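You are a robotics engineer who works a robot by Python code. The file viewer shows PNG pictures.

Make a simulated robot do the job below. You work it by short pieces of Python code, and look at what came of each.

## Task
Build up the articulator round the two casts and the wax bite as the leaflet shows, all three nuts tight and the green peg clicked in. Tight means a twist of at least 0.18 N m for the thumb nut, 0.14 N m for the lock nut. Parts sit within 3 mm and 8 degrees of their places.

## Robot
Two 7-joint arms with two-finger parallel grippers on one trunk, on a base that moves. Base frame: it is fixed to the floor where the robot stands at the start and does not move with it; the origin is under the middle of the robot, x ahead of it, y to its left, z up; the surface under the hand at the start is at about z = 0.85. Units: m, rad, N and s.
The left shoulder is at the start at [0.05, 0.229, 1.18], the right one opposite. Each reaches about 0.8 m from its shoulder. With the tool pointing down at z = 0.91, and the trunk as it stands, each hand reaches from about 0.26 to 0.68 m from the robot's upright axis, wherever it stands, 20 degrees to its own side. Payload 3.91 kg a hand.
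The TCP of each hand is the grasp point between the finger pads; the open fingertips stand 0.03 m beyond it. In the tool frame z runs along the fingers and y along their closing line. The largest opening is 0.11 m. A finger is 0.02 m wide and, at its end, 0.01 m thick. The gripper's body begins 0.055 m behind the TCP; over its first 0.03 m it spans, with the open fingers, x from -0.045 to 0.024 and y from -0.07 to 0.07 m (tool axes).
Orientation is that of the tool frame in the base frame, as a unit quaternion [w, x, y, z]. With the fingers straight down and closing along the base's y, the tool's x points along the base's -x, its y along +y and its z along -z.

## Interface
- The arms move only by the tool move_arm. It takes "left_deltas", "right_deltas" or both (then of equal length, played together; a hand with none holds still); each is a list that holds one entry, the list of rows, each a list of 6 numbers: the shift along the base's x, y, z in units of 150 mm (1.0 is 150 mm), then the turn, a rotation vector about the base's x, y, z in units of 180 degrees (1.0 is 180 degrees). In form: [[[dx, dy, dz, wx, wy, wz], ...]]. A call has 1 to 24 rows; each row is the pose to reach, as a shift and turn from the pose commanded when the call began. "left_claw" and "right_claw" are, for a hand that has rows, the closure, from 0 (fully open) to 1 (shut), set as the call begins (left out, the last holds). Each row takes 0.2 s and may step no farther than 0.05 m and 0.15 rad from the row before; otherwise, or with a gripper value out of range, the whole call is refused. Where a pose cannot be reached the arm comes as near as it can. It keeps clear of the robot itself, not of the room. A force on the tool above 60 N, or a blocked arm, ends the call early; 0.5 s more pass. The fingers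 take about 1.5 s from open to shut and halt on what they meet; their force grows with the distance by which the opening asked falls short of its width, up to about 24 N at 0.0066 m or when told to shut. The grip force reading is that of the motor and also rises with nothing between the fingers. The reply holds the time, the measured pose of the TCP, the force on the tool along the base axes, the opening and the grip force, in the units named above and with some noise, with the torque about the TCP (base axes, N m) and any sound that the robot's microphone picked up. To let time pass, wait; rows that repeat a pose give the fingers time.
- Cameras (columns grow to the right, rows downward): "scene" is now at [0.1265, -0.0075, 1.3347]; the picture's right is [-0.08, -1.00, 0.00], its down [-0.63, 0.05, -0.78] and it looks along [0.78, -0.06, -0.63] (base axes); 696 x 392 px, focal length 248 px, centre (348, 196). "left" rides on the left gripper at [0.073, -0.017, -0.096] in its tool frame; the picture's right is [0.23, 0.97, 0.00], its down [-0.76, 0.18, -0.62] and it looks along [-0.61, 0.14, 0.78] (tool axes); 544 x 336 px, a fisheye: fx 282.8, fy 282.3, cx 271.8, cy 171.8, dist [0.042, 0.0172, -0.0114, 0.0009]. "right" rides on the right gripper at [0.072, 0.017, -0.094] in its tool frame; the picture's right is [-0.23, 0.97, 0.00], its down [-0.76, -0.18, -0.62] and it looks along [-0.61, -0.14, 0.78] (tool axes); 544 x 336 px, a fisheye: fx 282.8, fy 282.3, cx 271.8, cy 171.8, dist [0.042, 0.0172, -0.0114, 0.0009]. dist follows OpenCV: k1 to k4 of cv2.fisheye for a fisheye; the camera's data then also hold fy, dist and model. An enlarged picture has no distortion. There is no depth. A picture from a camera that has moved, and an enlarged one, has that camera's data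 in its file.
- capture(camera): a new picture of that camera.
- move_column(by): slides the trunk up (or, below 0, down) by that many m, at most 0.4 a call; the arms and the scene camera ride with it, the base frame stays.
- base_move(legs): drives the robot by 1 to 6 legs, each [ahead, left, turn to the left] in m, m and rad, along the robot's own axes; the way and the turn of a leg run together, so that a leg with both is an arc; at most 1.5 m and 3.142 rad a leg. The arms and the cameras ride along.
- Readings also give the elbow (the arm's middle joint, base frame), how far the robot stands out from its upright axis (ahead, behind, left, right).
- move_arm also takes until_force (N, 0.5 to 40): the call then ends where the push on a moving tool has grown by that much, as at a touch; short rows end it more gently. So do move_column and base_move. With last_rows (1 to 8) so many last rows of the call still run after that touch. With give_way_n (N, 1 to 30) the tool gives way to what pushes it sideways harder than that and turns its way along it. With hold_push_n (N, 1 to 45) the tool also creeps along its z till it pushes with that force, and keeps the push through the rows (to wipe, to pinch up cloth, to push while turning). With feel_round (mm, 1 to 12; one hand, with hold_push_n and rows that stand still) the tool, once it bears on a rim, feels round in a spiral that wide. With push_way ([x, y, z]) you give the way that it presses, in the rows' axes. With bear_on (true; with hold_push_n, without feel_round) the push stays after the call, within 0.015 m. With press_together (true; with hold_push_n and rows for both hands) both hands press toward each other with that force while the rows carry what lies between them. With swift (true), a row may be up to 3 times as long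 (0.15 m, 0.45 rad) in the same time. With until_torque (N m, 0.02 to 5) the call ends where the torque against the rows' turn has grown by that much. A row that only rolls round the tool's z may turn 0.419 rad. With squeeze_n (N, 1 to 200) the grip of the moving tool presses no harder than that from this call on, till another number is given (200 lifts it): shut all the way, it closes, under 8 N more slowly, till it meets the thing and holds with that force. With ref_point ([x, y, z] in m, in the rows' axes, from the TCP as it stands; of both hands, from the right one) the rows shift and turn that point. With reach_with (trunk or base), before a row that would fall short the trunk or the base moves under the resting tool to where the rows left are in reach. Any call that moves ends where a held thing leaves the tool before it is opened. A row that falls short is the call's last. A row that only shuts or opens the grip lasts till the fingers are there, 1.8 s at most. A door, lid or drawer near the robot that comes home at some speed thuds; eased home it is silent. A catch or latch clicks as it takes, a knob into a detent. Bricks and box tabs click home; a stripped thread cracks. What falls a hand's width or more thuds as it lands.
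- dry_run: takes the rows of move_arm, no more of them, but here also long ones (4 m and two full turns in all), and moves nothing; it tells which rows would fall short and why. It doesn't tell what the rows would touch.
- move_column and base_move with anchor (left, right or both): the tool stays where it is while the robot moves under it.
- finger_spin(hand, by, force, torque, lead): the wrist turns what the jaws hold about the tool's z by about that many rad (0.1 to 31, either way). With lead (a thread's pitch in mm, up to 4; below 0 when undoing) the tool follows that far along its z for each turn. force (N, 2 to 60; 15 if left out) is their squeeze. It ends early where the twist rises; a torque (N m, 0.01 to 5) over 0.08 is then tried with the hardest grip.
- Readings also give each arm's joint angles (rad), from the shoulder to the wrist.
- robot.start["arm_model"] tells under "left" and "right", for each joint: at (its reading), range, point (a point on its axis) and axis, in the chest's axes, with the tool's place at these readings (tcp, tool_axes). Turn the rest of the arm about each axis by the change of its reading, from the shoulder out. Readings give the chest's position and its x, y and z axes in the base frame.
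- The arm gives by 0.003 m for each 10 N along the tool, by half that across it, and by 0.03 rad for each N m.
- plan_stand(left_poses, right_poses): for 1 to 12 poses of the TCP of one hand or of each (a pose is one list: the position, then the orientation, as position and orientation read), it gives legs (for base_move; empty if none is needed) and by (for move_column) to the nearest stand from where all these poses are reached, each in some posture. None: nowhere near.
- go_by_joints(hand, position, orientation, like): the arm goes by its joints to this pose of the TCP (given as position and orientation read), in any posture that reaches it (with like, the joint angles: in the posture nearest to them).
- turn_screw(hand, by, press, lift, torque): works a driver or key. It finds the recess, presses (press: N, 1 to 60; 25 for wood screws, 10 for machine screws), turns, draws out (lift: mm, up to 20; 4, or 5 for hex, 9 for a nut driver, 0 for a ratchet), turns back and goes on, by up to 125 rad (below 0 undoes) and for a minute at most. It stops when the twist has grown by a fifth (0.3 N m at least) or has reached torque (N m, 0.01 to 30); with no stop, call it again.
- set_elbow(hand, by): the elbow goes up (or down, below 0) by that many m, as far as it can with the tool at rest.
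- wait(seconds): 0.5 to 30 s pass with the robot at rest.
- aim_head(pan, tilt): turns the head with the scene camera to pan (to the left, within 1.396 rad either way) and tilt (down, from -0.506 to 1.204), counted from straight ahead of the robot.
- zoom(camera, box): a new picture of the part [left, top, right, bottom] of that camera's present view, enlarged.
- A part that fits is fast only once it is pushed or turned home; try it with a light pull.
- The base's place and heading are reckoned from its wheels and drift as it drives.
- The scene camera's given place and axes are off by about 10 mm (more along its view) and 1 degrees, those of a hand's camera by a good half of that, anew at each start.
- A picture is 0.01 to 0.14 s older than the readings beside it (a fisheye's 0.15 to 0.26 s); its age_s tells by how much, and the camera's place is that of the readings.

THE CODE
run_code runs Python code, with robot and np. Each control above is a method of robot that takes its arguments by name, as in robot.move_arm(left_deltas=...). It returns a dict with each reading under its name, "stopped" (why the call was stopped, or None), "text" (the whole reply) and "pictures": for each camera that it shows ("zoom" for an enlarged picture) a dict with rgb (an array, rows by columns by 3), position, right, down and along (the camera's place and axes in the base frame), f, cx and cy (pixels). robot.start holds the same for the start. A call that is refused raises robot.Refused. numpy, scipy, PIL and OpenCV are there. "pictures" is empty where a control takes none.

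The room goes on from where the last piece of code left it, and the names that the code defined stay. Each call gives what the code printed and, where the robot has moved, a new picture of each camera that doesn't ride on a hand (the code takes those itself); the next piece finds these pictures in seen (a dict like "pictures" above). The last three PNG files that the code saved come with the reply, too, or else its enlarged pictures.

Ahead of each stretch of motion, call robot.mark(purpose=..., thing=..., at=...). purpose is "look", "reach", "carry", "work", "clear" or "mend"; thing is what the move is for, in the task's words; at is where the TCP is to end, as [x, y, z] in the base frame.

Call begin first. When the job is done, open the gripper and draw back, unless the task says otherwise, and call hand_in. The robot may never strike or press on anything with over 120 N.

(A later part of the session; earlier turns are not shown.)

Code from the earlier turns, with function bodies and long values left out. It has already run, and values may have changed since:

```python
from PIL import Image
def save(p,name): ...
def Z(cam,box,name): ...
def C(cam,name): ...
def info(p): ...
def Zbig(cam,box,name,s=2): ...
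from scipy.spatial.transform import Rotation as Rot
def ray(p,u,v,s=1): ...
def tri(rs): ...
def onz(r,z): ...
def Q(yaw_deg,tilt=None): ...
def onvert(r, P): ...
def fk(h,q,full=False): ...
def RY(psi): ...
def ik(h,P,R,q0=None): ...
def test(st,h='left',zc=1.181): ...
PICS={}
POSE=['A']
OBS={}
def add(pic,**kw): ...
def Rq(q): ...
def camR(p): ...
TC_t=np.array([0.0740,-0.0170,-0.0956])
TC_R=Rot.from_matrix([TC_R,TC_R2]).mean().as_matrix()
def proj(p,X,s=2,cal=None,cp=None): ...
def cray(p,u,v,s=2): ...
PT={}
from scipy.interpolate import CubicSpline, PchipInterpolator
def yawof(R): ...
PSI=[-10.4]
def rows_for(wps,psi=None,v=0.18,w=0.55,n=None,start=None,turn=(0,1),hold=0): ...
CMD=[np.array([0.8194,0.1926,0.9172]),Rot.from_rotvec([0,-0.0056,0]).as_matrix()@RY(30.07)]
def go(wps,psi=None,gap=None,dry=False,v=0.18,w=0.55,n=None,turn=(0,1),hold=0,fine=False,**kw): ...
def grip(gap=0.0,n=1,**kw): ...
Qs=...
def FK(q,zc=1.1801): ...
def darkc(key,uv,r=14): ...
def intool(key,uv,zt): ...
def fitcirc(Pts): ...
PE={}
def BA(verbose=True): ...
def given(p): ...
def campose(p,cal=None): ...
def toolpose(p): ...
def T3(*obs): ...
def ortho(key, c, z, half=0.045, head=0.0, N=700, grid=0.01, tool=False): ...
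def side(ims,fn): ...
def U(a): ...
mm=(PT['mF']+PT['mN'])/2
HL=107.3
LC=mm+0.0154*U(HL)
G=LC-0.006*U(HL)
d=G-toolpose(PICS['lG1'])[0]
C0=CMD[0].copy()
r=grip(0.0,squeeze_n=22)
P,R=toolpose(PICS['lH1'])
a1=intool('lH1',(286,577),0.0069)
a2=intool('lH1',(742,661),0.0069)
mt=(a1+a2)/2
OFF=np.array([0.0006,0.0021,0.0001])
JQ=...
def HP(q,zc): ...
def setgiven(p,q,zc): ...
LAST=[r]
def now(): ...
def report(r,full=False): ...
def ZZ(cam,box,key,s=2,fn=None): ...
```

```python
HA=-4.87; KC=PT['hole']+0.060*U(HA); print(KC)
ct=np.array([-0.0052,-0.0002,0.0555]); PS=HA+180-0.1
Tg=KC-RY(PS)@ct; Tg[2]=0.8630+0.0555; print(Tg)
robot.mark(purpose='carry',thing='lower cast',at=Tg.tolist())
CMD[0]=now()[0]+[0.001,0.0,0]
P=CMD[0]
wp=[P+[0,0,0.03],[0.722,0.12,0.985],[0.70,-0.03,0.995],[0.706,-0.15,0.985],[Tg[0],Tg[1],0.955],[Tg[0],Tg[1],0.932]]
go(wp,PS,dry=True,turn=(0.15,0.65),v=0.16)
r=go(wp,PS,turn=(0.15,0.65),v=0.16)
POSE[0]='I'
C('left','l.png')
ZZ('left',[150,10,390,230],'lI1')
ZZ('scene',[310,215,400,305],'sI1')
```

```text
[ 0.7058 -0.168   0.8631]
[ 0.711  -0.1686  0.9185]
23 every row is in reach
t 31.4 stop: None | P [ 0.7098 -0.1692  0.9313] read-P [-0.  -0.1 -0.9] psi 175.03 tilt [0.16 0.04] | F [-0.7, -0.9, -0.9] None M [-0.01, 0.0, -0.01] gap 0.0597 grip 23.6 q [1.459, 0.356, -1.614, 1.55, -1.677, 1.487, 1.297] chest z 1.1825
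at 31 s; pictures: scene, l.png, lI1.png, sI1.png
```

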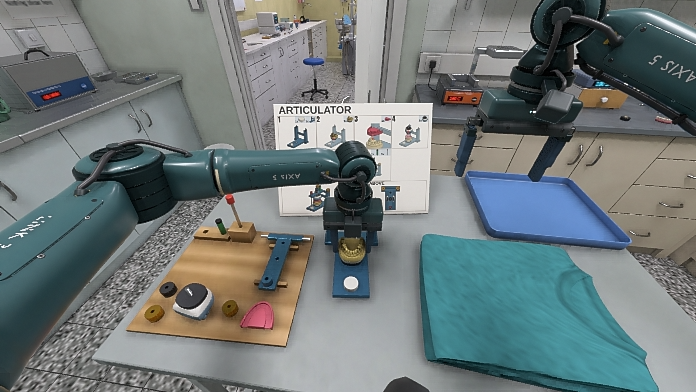

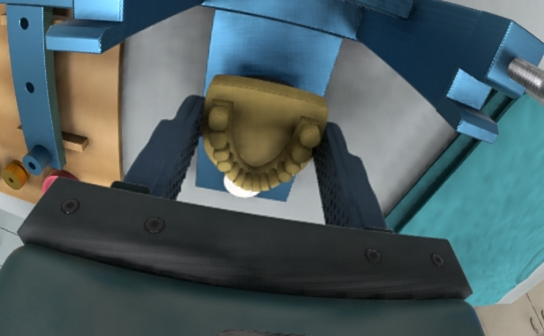

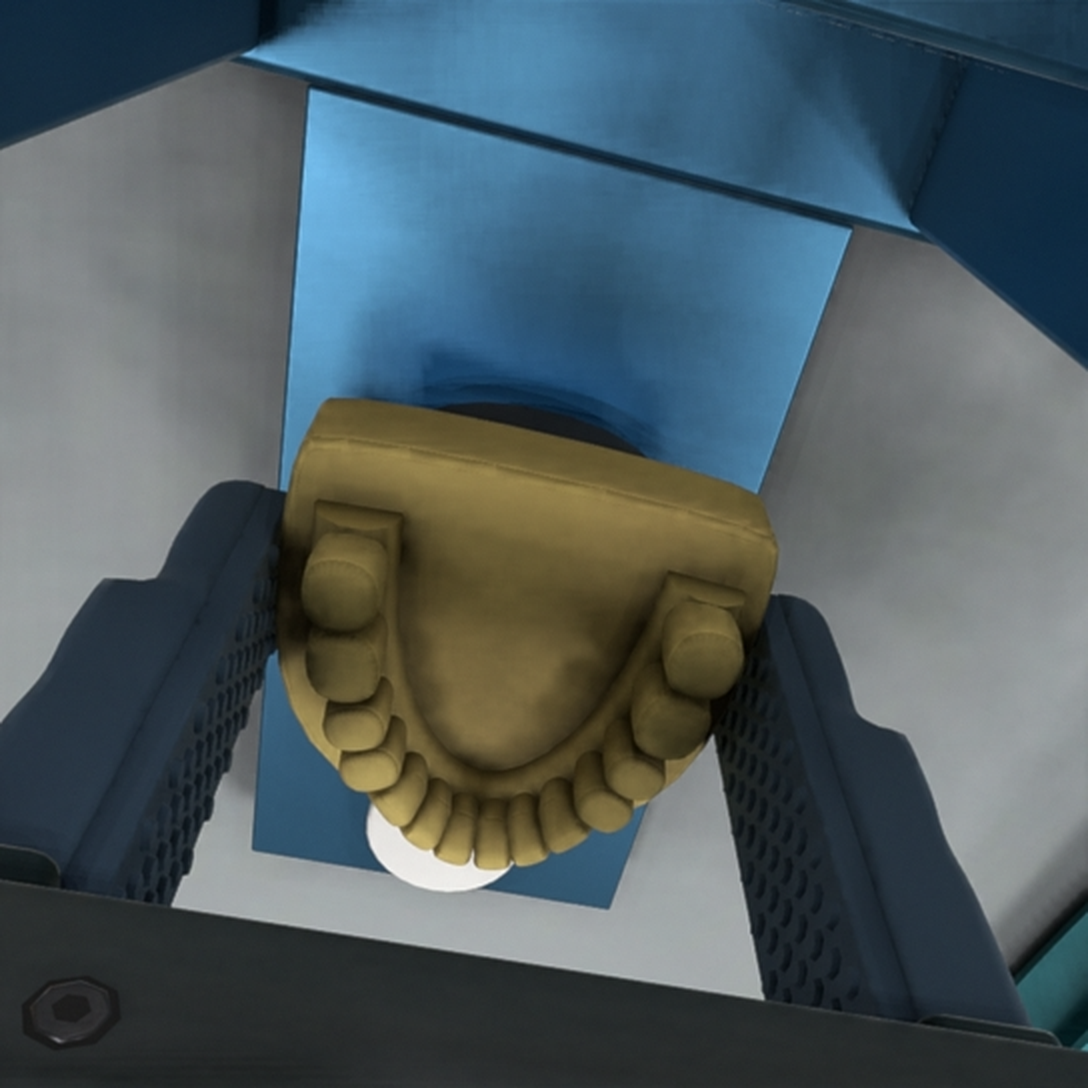

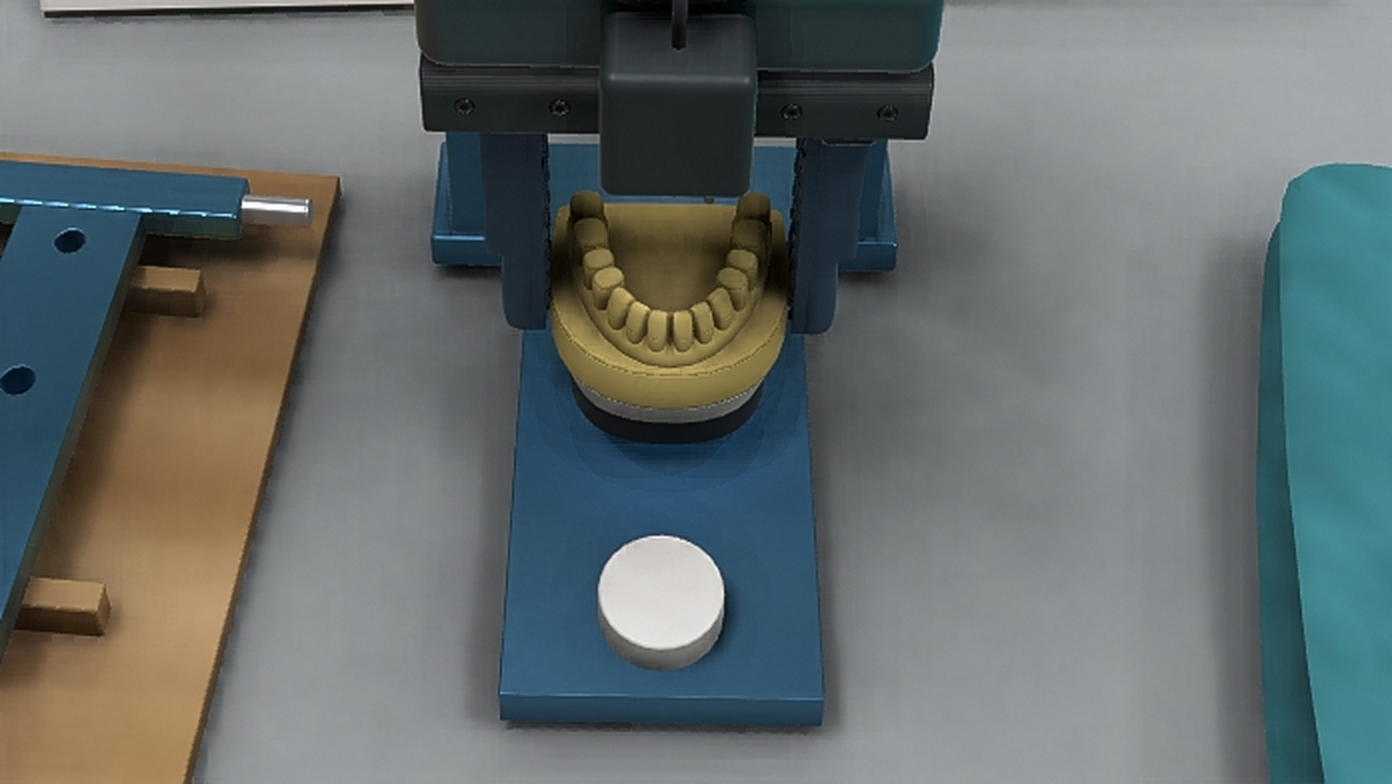

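```python
add('lI1',bFL=(253,850),bFR=(609,909)); add('sI1',bFL=(500,693),bFR=(823,698),cFL=(431,235),cFR=(897,241),uaR=(69,240),uaM=(17,379))
ZZ('left',[0,0,150,200],'lI2')
print(proj(PICS['lI1'],PT['bFL']),proj(PICS['lI1'],PT['bFR']),proj(PICS['sI1'],PT['bFL']),proj(PICS['sI1'],PT['bFR']))
print([ (n,proj(PICS['lI2'],PT[n])) for n in('uaR','uaM','uaF','pLi','pLo')])
print(intool('lI1',(340,594),0.0075),intool('lI1',(702,665),0.0075))
P,R=now(); cc=P+R@ct; print(cc,KC)
side([ortho('lI1',KC,0.863,head=HA,half=0.07,N=466),ortho('lI1',KC,cc[2],head=HA,N=466),ortho('sI1',KC,cc[2],head=HA,N=466)],'o1.png')
```

```text
[251.9374 840.2771] [608.8871 900.6012] [499.9244 693.7037] [824.7277 699.1764]
[('uaR', array([287.439 , 208.4339])), ('uaM', array([426.7584, 567.2353])), ('uaF', array([480.8002, 923.0196])), ('pLi', array([819.7956, 450.2832])), ('pLo', array([505.241 , 378.8322]))]
[ 0.0098 -0.021   0.0075] [0.01   0.0207 0.0075]
[ 0.7048 -0.1685  0.8758] [ 0.7058 -0.168   0.8631]
at 31 s; pictures: lI2.png, o1.png
```

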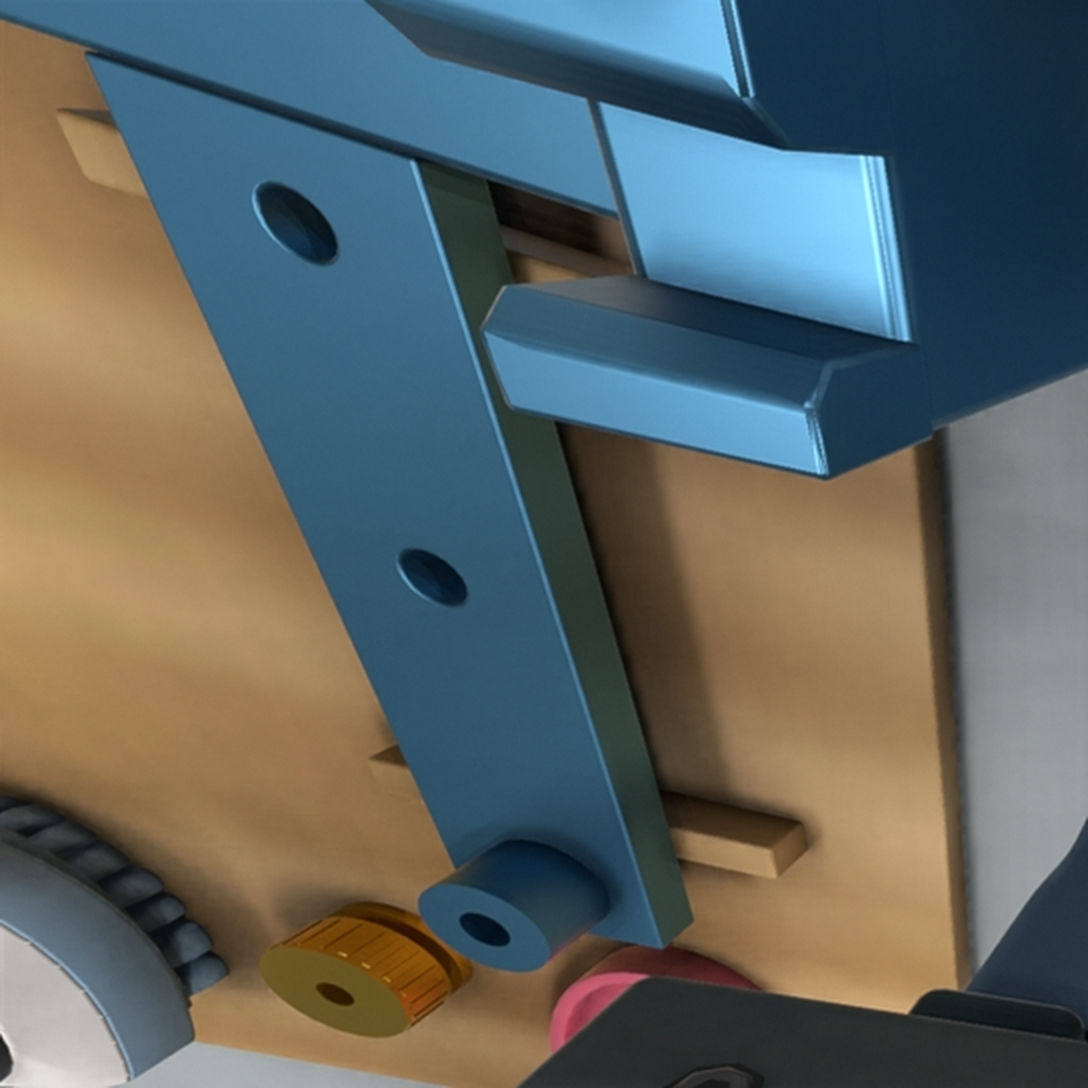

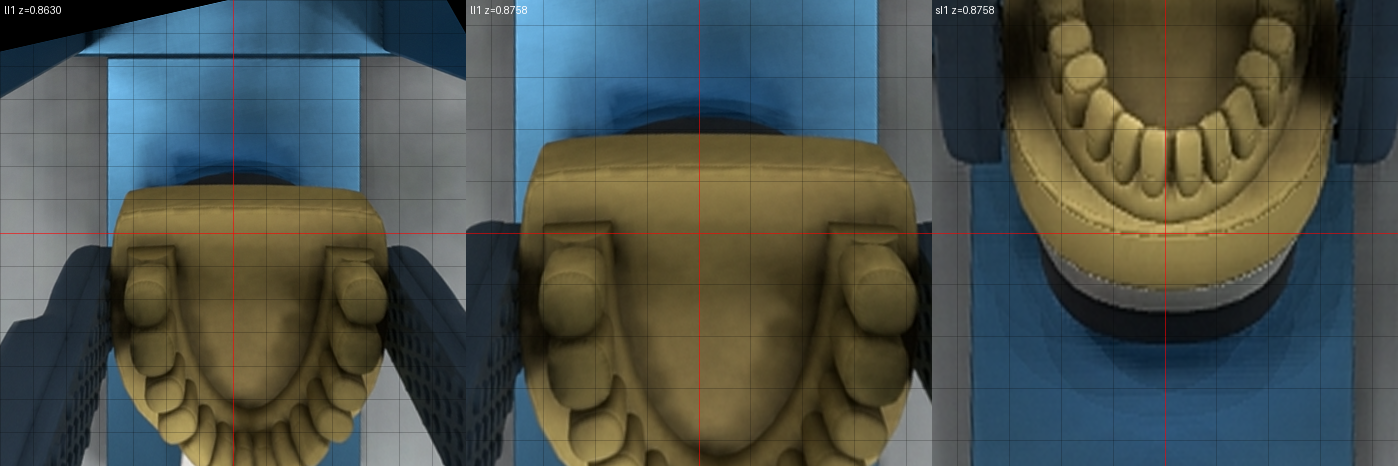

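```python
add('lI2',uaR=(296,223),uaM=(433,577),uaF=(484,929),brass2=(335,993),uaNR=(664,948))
BA(2)
for n in('hole','bFL','bFR','stL','stR','key','uaF','uaM','uaR'): print(n,PT[n])
fe=PT['bFL']-PT['bFR']; print('front edge',np.degrees(np.arctan2(fe[1],fe[0]))-90)
mid=(PT['stL']+PT['stR'])/2; fe=mid-PT['hole']; print(np.degrees(np.arctan2(fe[1],fe[0])))
KC=PT['hole']+0.060*U(HA)
a1,a2=intool('lI1',(340,594),0.0075),intool('lI1',(702,665),0.0075); print(a1,a2)
ct[:2]=((a1+a2)/2)[:2]-[0.0154,0]
P,R=toolpose(PICS['lI1']); cc=P+R@ct; print(P,now()[0],cc,KC)
side([ortho('lI1',KC,0.863,head=HA,half=0.07,N=466),ortho('lI1',KC,cc[2],head=HA,N=466),ortho('sI1',KC,cc[2],head=HA,N=466)],'o1.png')
```

```text
scene [-8.7  2.6  0.3 -1.4 11.5  0.6]
left [ 5.8  5.9 -1.6  0.3 -5.7  3.6]
right [  2.4   2.6 -13.8   6.6   2.1  -9.1]
odo [-4.9  2.2  5.4]
w [9.6]
sd [0.9 0.9 0.8 1.5 1.5 1.2 0.2 0.3 0.3 1.4 1.4 1.2 0.9 1.  0.9 2.2 2.  1.9 0.6 0.9 1.1 0.1]
rms 1.4572624545311454 big: [('lA1', 'cFL', [2.9, 4.2]), ('lA1', 'tip', [1.5, 4.0]), ('lB1', 'tip', [-1.3, -4.9]), ('sE1', 'held', [-0.4, -4.0])]
pose dev {'A_left': [-0.7, 0.4, -0.1, 0.7, 0.6, -0.1], 'A_right': [-0.1, 0.2, 0.1, 0.7, 1.0, 0.1], 'C_left': [-0.1, -0.4, -0.2, 0.8, -0.1, -0.4], 'E_left': [0.1, -0.2, 0.2, -0.3, -0.4, 0.9], 'I_left': [0.5, 0.1, -0.2, 1.2, -0.2, -0.4], 'start_left': [0.2, 0.0, 0.1, -0.9, -0.1, 0.3], 'start_right': [0.1, -0.1, -0.1, -0.5, -0.9, -0.3]}
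hole [ 0.6456 -0.1629  0.8638]
bFL [ 0.6273 -0.1233  0.8634]
bFR [ 0.6207 -0.1985  0.8635]
stL [ 0.7872 -0.1227  0.9874]
stR [ 0.7783 -0.2263  0.9874]
key [ 0.7048 -0.1678  0.8698]
uaF [0.6538 0.007  0.8929]
uaM [ 0.7132 -0.0025  0.8778]
uaR [ 0.7586 -0.0098  0.8778]
front edge -4.96967847506474
-4.839789562884451
[ 0.0099 -0.021   0.0075] [0.01   0.0208 0.0075]
[ 0.7104 -0.1691  0.931 ] [ 0.7098 -0.1692  0.9313] [ 0.7052 -0.1684  0.8755] [ 0.7054 -0.168   0.8638]
at 31 s; pictures: o1.png
```

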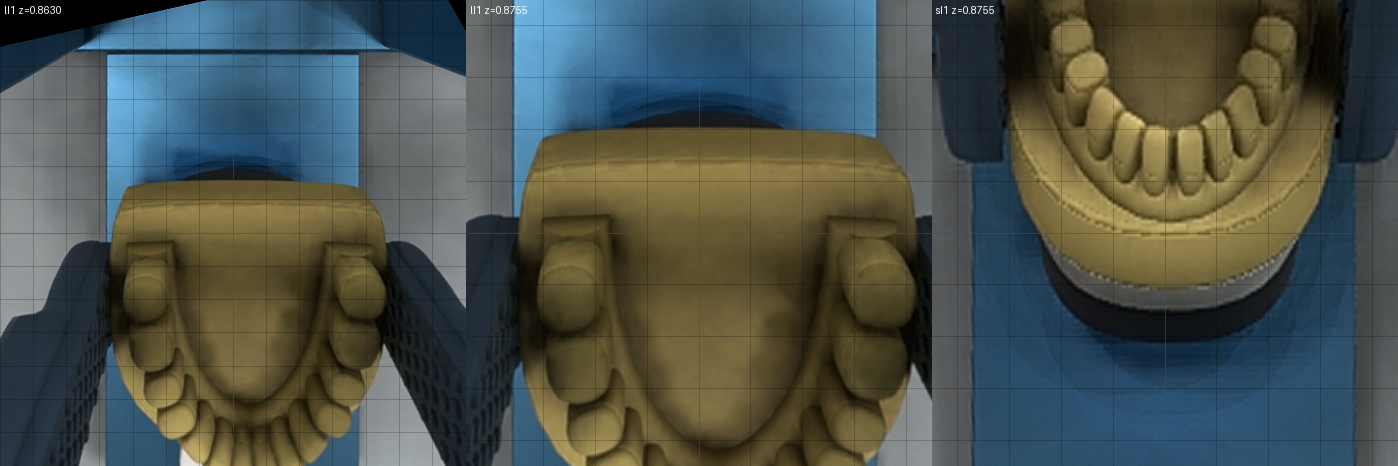

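```python
P=now()[0]; tx=P[:2]+[-0.0011,0.0005]
r=go([[tx[0],tx[1],0.9275],[tx[0],tx[1],0.9145]],PS,fine=True,n=7,until_force=7)
POSE[0]='J'
ZZ('left',[150,10,390,230],'lJ1')
ZZ('scene',[310,215,400,305],'sJ1')
```

```text
t 33.6 stop: stopped in row 7 (left hand): the force on the tool changed by as much as was asked; the commanded pose now lies on the row's line, as far along as the tool got | P [ 0.7089 -0.1689  0.918 ] read-P [-0.6 -0.5 -0. ] psi 174.99 tilt [0.1  0.06] | F [0.1, 0.6, 0.3] None M [0.04, 0.04, -0.01] gap 0.0597 grip 23.8 q [1.468, 0.354, -1.651, 1.548, -1.667, 1.454, 1.299] chest z 1.1771
at 34 s; pictures: scene, lJ1.png, sJ1.png
```

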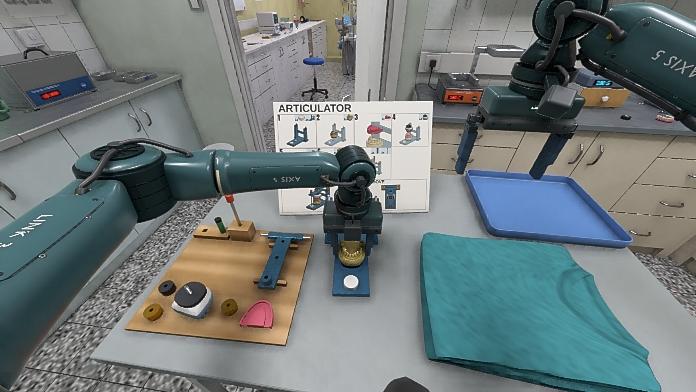

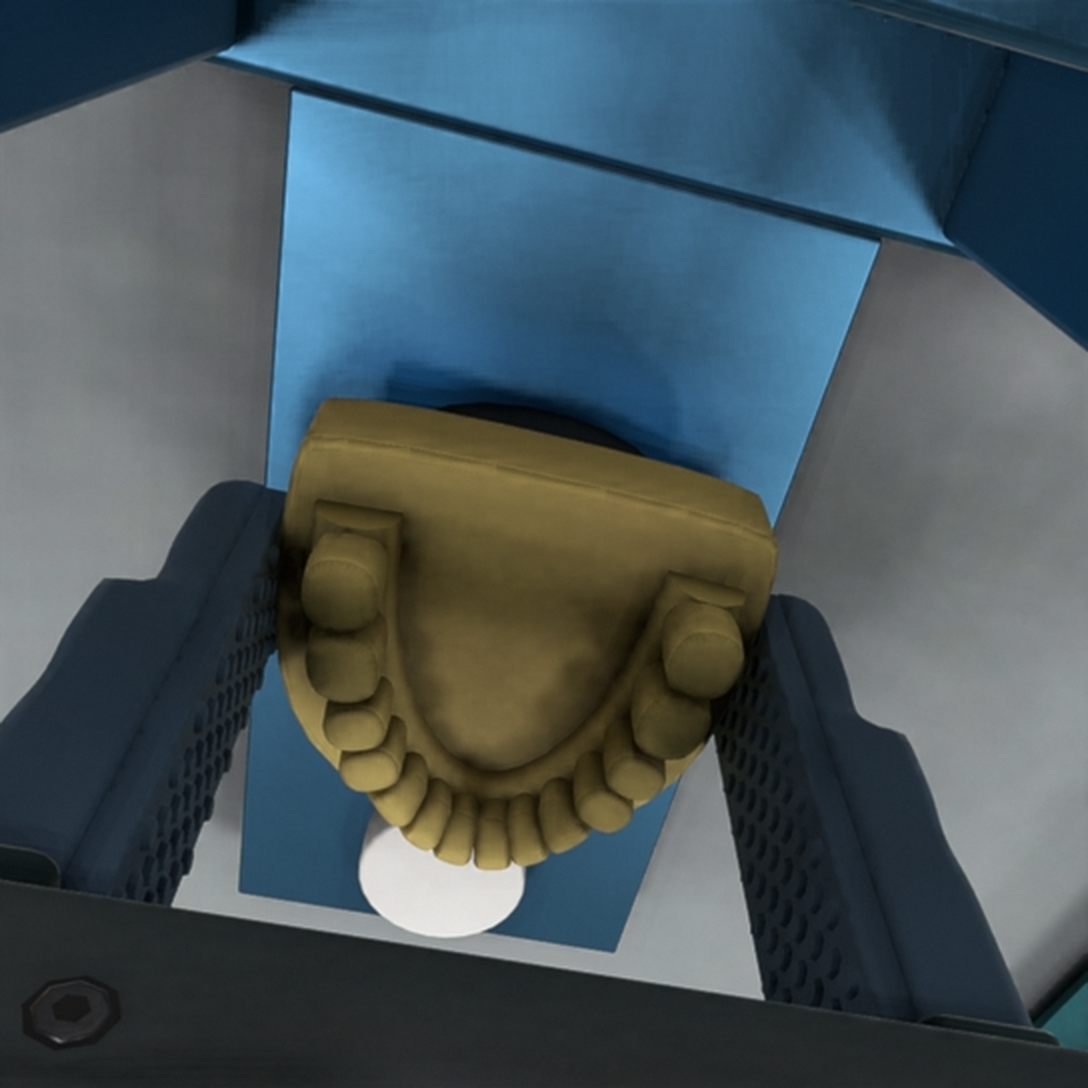

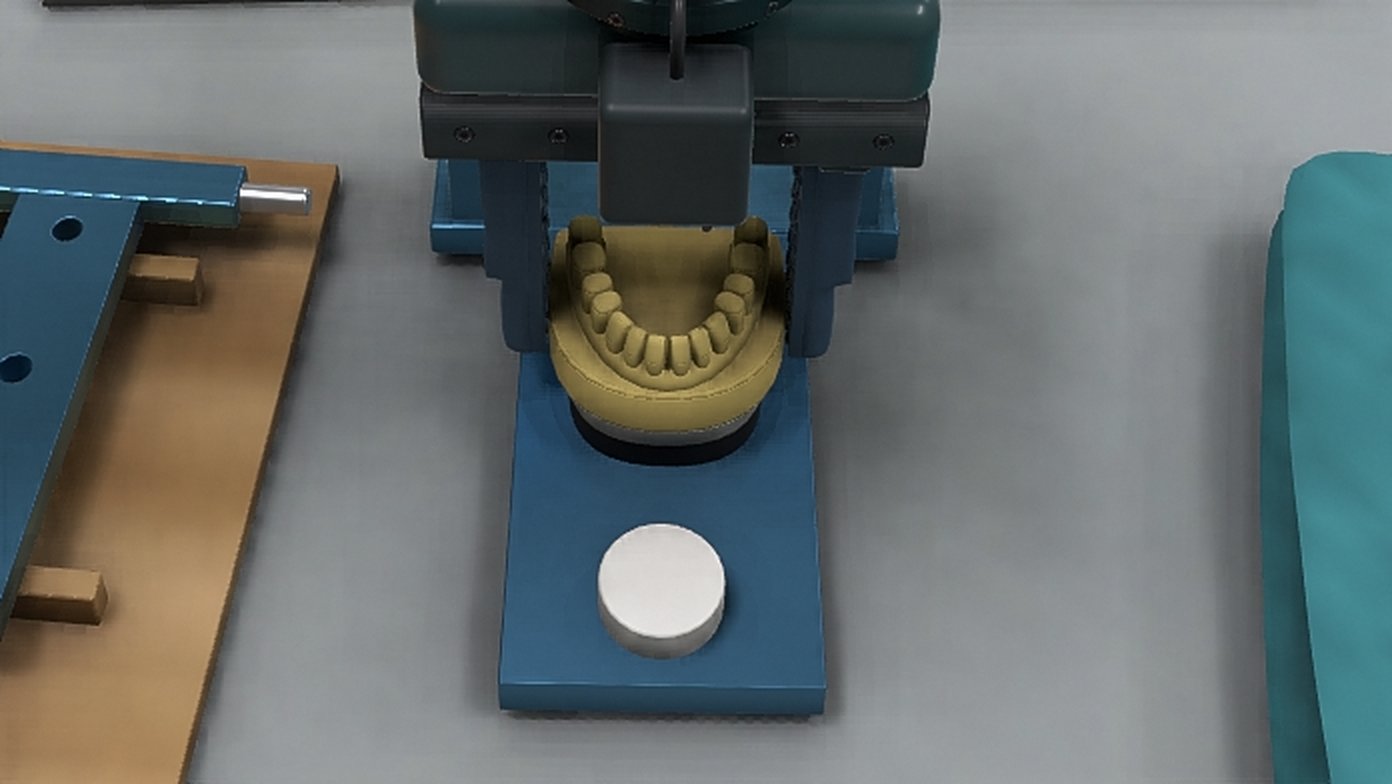

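```python
add('sA2',wxL=(912,546),wxR=(1170,567)); add('lA3',wxL=(47,168)); add('lE2',wxL=(1054,332),wxR=(762,208)); add('lG2',wxL=(602,586),wxR=(974,325))
wl=T3(('sA2',912,546),('lA3',47,168),('lE2',1054,332),('lG2',602,586)); wr=T3(('sA2',1170,567),('lE2',762,208),('lG2',974,325)); print(wl,wr)
WB=(wl[0]+wr[0])/2; dv=wl[0]-wr[0]; HW=np.degrees(np.arctan2(dv[1],dv[0]))-90; print(WB,HW)
G=WB+0.006*U(HW)
robot.mark(purpose='clear',thing='lower cast',at=[0.709,-0.169,0.96])
r=grip(0.072,n=2)
robot.mark(purpose='reach',thing='wax bite',at=[G[0],G[1],0.891])
P=CMD[0]
wp=[P+[0,0,0.035],[0.68,-0.135,0.985],[0.60,-0.01,0.965],[G[0],G[1],0.918]]
go(wp,HW+180,dry=True)
r=go(wp,HW+180)
POSE[0]='K'
C('left','l.png')
ZZ('left',[160,10,380,215],'lK1')
ZZ('scene',[310,215,400,305],'sK1')
```

```text
(array([0.5776, 0.0464, 0.8662]), [0.1, 0.1, 0.1, 0.1]) (array([ 0.5693, -0.0121,  0.8658]), [0.8, 0.6, 0.4])
[0.5734 0.0172 0.866 ] -8.09731296284302
t 34.3 stop: None | P [ 0.7089 -0.1689  0.9181] read-P [-0.6 -0.5 -0.1] psi 174.99 tilt [0.1  0.06] | F [0.0, 0.7, -0.3] [0.13, -0.17, -0.03] M [-0.02, 0.02, 0.0] gap 0.0724 grip 0.1 q [1.468, 0.354, -1.651, 1.548, -1.667, 1.454, 1.299] chest z 1.1772
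10 every row is in reach
t 36.7 stop: None | P [0.5794 0.0165 0.9181] read-P [ 0.2 -0.8  0.2] psi 172.06 tilt [ 0.23 -0.08] | F [0.3, 0.2, 0.4] None M [0.01, 0.01, 0.01] gap 0.0724 grip 0.1 q [1.452, 1.056, -1.719, 2.36, -1.796, 1.435, 1.368] chest z 1.1755
at 37 s; pictures: scene, l.png, lK1.png, sK1.png
```

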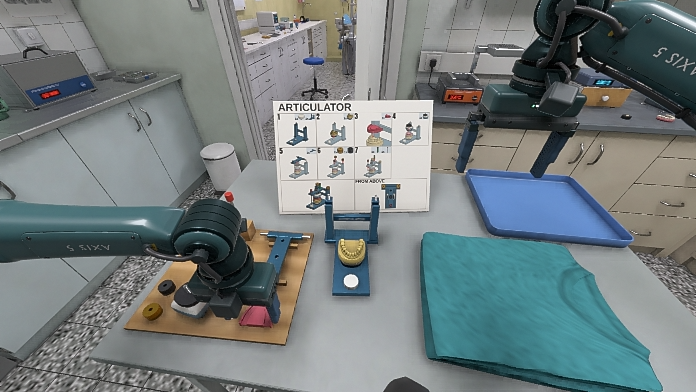

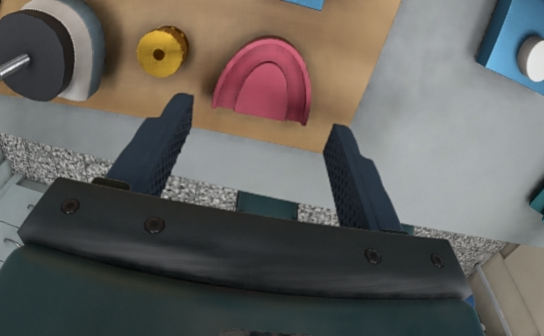

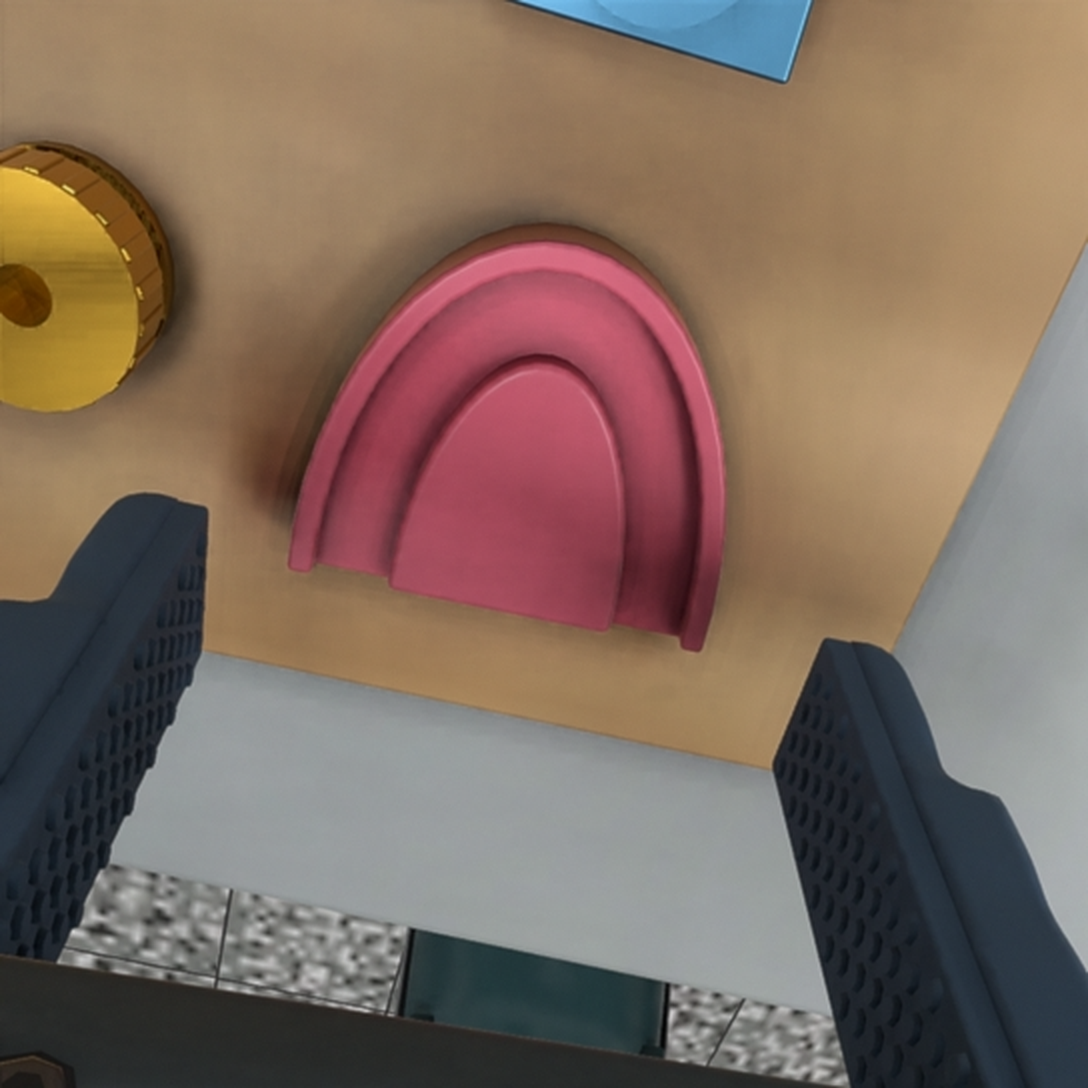

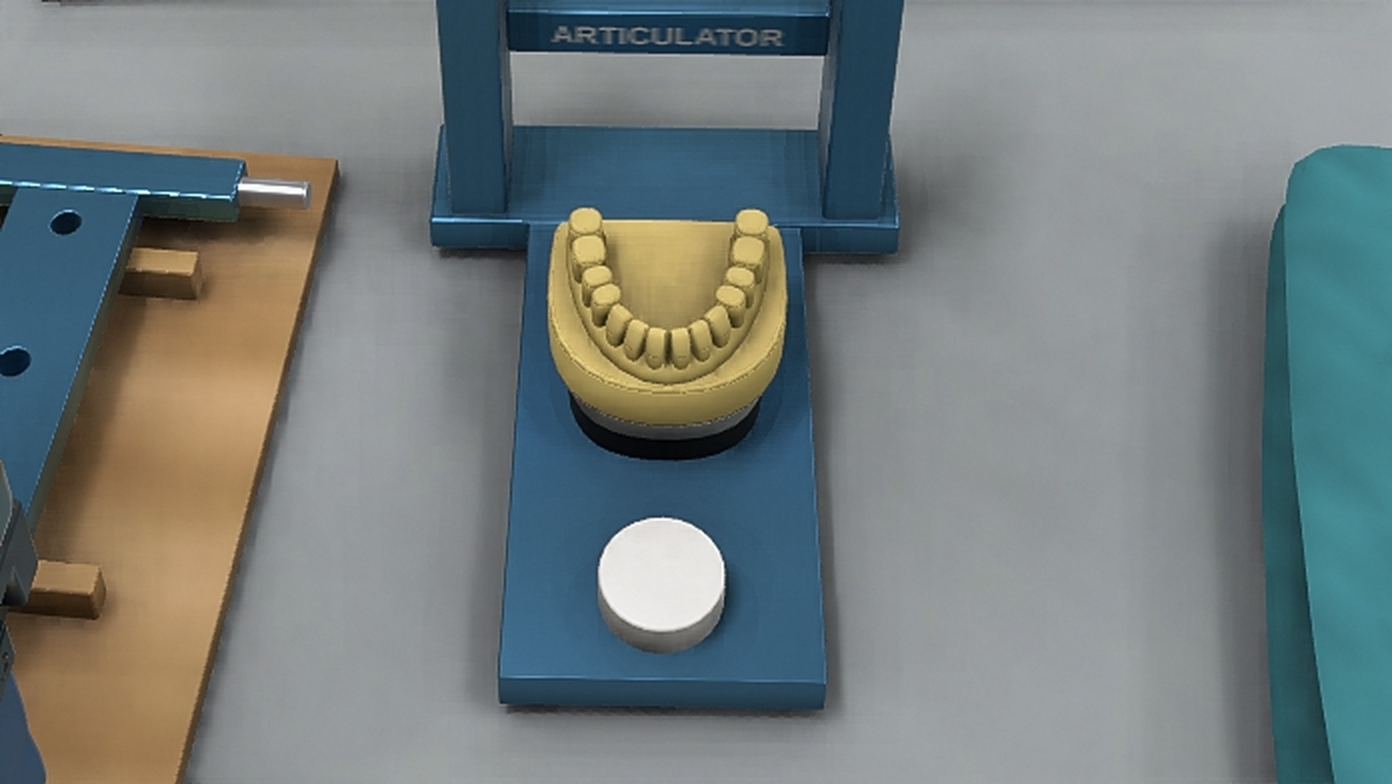

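```python
a1=onz(cray('lK1',289,569),0.866); a2=onz(cray('lK1',701,652),0.866); print(a1,a2,np.linalg.norm(a1-a2),proj(PICS['lK1'],PT['uaNR']),proj(PICS['lK1'],PT['brass2']))
WB=(a1+a2)/2; dv=a1-a2; HW=np.degrees(np.arctan2(dv[1],dv[0]))-90; print(WB,HW)
ZT=0.9108
print(onz(cray('sK1',585,220),ZT),onz(cray('sK1',751,221),ZT), proj(PICS['sK1'],PT['bFL']),proj(PICS['sK1'],PT['bFR']))
side([ortho('lK1',WB+0.02*U(HW),0.866,head=HW),ortho('sK1',KC,ZT,head=HA+180)],'o1.png')
```

```text
[0.5767 0.0473 0.866 ] [ 0.5688 -0.0109  0.866 ] 0.05876848005186578 [797.8295  80.731 ] [ 27.893  291.5656]
[0.5728 0.0182 0.866 ] -7.728621632910148
[ 0.7218 -0.1487  0.9108] [ 0.7187 -0.1904  0.9108] [498.6808 676.3384] [826.0172 681.8488]
at 37 s; pictures: o1.png
```

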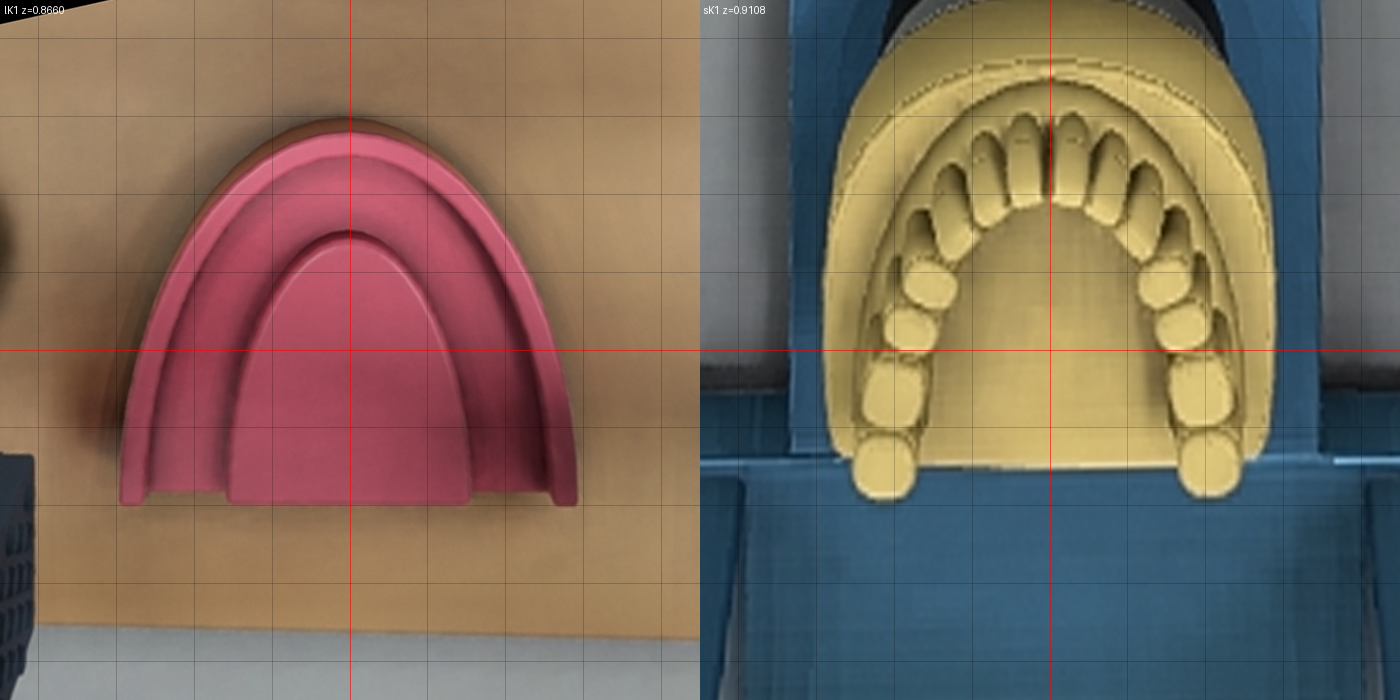

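```python
G=WB+0.006*U(HW)
r=go([[G[0],G[1],0.905],[G[0],G[1],0.8912]],HW+180,fine=True,v=0.07)
r=grip(0.0,squeeze_n=9)
POSE[0]='L'
ZZ('left',[160,10,380,215],'lL1')
```

```text
t 37.7 stop: None | P [0.5786 0.0176 0.8916] read-P [-0.2  0.2 -1.9] psi 172.12 tilt [ 0.23 -0.04] | F [-0.2, -1.0, -0.6] None M [0.04, -0.03, 0.0] gap 0.0724 grip 0.1 q [1.389, 1.047, -1.754, 2.335, -1.88, 1.391, 1.37] chest z 1.1755
t 39.4 stop: None | P [0.5786 0.0172 0.8916] read-P [-0.   0.8 -2. ] psi 172.12 tilt [ 0.24 -0.16] | F [0.1, 0.5, 0.0] [-0.22, 0.05, 0.17] M [0.02, -0.01, 0.01] gap 0.0583 grip 7.0 q [1.389, 1.047, -1.754, 2.335, -1.88, 1.389, 1.37] chest z 1.1755
at 39 s; pictures: scene, lL1.png
```

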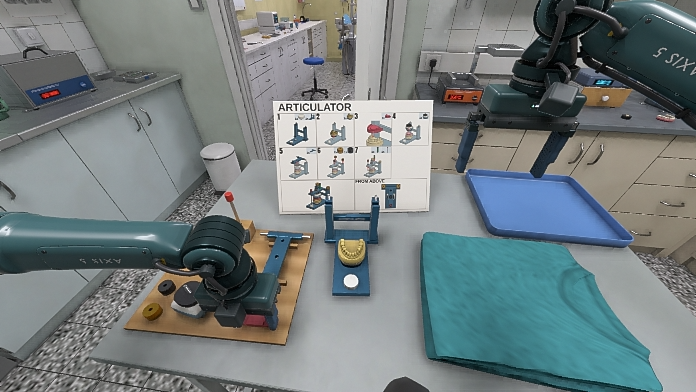

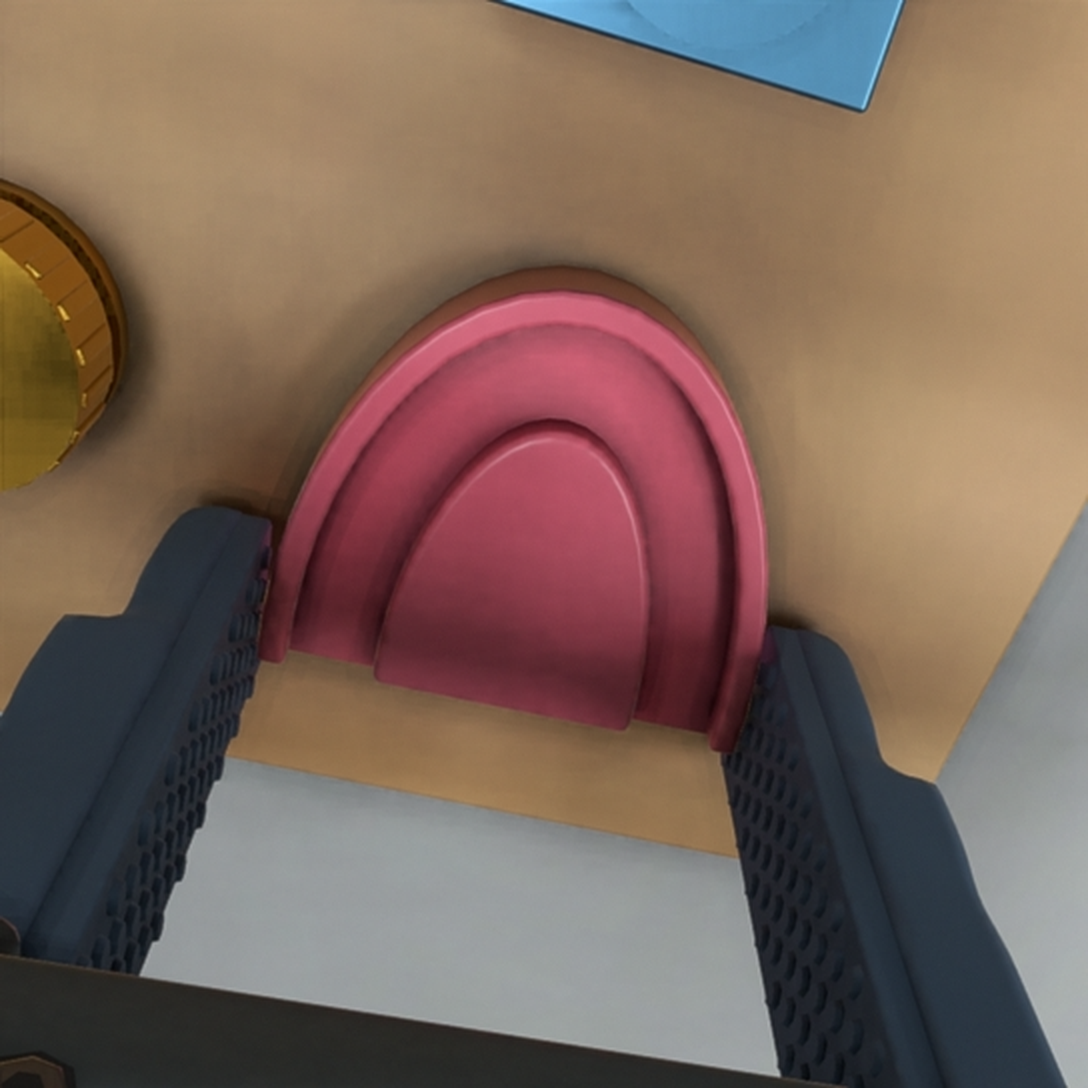

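```python
def rows_for(wps,psi=None,v=0.18,w=0.55,n=None,start=None,turn=(0,1),hold=0,wmax=0.148):
    P0,R0=start or now(); y0=yawof(R0); y0+=360*round((PSI[0]-y0)/360)
    psi=y0 if psi is None else psi
    W=np.array([P0]+[np.array(x,float) for x in wps]); seg=np.linalg.norm(np.diff(W,axis=0),axis=1)+1e-6
    # short legs at the ends get more time
    seg=seg**0.75; s=np.r_[0,np.cumsum(seg)]; L=np.linalg.norm(np.diff(W,axis=0),axis=1).sum()
    fcurve=PchipInterpolator(s/s[-1],W,axis=0)
    ang=np.radians(psi-y0); fr=turn[1]-turn[0]
    N=n or int(np.ceil(max(L/v/0.2,abs(ang)/fr/w/0.2,1)+1))
    e0=Rot.from_matrix(R0@RY(y0).T).as_rotvec()
    def ease(t,a=0.2):
        t=np.clip(t,0,1); vm=1/(1-a)
        return np.where(t<a,0.5*vm*t*t/a,np.where(t>1-a,1-0.5*vm*(1-t)**2/a,vm*(t-a/2)))
    while True:
        tt=np.arange(1,N+1)/N
        u=ease(tt); ur=ease((tt-turn[0])/fr,0.12); rows=[]
        for a_,b_ in zip(u,ur):
            Rt=Rot.from_rotvec(e0*(1-a_)).as_matrix()@RY(y0+(psi-y0)*b_)
            rv=Rot.from_matrix(Rt@R0.T).as_rotvec()
            if abs(ang*b_)>2.5 and rv[2]*ang<0: rv=rv-2*np.pi*rv/np.linalg.norm(rv)
            rows.append(np.r_[(fcurve(a_)-P0)/0.15,rv/np.pi])
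        A=np.array([np.zeros(6)]+rows); d=np.diff(A,axis=0)
        if np.linalg.norm(d[:,:3],axis=1).max()*0.15<0.049 and np.linalg.norm(d[:,3:],axis=1).max()*np.pi<wmax: break
        N+=1
    return [r.tolist() for r in rows]+[rows[-1].tolist()]*hold,psi
def go(wps,psi=None,gap=None,dry=False,v=0.18,w=0.55,n=None,turn=(0,1),hold=0,fine=False,show=False,**kw):
    st=(now()[0],CMD[1]) if fine else (CMD[0].copy(),CMD[1])
    rows,psi=rows_for(wps,psi,v=v,w=w,n=n,turn=turn,hold=hold,start=st,wmax=0.26 if kw.get('swift') else 0.148)
    if dry:
        print(len(rows),robot.dry_run(left_deltas=[rows[:24]])['text'])
        if show:
            for q in rows: print(np.round(st[0]+np.array(q[:3])*0.15,3),round(PSI[0]+q[5]*180))
        return
    if gap is not None: kw['left_claw']=float(np.clip(1-gap/0.11,0,1))
    assert len(rows)<=24,len(rows)
    r=robot.move_arm(left_deltas=[rows],**kw); PSI[0]=psi; P,R=report(r)
    if r['stopped'] or 'hold_push_n' in kw or 'give_way_n' in kw: CMD[0]=P; CMD[1]=Rot.from_rotvec(np.array(rows[-1][3:])*np.pi).as_matrix()@CMD[1] if not ('give_way_n' in kw) else R
    else: CMD[0]=CMD[0]+np.array(rows[-1][:3])*0.15; CMD[1]=Rot.from_rotvec(np.array(rows[-1][3:])*np.pi).as_matrix()@CMD[1]
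    return r
a1=intool('lL1',(258,659),0.0256); a2=intool('lL1',(734,754),0.0256); print(a1,a2,np.linalg.norm(a1-a2))
wt=(a1+a2)/2; dh=np.degrees(np.arctan2(a2[0]-a1[0],a2[1]-a1[1])); print(wt,dh)
KT=KC+np.array([0,0.0003,0])   # centre of the placed teeth
PS=HA+0.3
Tg=KT+0.0202*U(HA)-RY(PS)@[wt[0],wt[1],0]; print(Tg, CMD[0]-now()[0])
P=CMD[0]
wp=[P+[0,0,0.04],[0.60,-0.02,0.985],[0.675,-0.135,0.995],[Tg[0],Tg[1],0.98],[Tg[0],Tg[1],0.954]]
go(wp,PS,dry=True,turn=(0.17,0.80),n=24,swift=True,show=True)
```

```text
[-0.006  -0.0294  0.0256] [-0.0063  0.0301  0.0256] 0.05952120917078065
[-0.0061  0.0003  0.0256] -0.3321945943321577
[ 0.7194 -0.1692  0.8638] [ 0.      0.0001 -0.0005]
24 every row is in reach
[0.579 0.017 0.893] 172
[0.579 0.017 0.897] 172
[0.579 0.017 0.905] 172
[0.579 0.017 0.916] 172
[0.579 0.017 0.93 ] 169
[0.58  0.015 0.945] 159
[0.585 0.006 0.961] 145
[ 0.591 -0.005  0.976] 132
[ 0.599 -0.018  0.984] 119
[ 0.606 -0.031  0.987] 105
[ 0.616 -0.047  0.989] 92
[ 0.626 -0.065  0.991] 79
[ 0.638 -0.085  0.993] 66
[ 0.65  -0.103  0.994] 52
[ 0.662 -0.12   0.995] 39
[ 0.674 -0.134  0.995] 26
[ 0.689 -0.147  0.994] 12
[ 0.705 -0.159  0.99 ] 1
[ 0.717 -0.167  0.984] -5
[ 0.719 -0.169  0.978] -5
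[ 0.719 -0.169  0.969] -5
[ 0.719 -0.169  0.961] -5
[ 0.719 -0.169  0.956] -5
[ 0.719 -0.169  0.954] -5
at 39 s; pictures: scene
```

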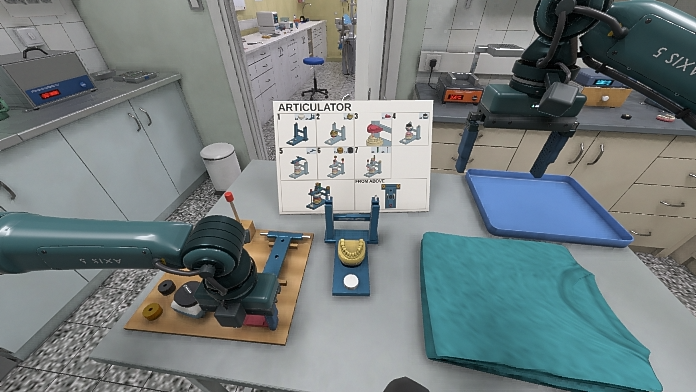

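```python
PS=HA+0.6
robot.mark(purpose='carry',thing='wax bite',at=[Tg[0],Tg[1],0.944])
r=go(wp,PS,turn=(0.17,0.80),n=24,swift=True)
POSE[0]='M'
C('left','l.png')
ZZ('left',[150,0,390,215],'lM1')
ZZ('scene',[310,205,400,305],'sM1')
```

```text
t 44.7 stop: None | P [ 0.7198 -0.1693  0.954 ] read-P [ 0.  -0.8 -0.1] psi -3.99 tilt [ 0.27 -0.07] | F [0.0, -0.2, -0.5] None M [-0.01, 0.04, 0.0] gap 0.0583 grip 7.1 q [1.513, 0.353, -1.602, 1.524, -1.627, 1.515, -1.855] chest z 1.1788
at 45 s; pictures: scene, l.png, lM1.png, sM1.png
```

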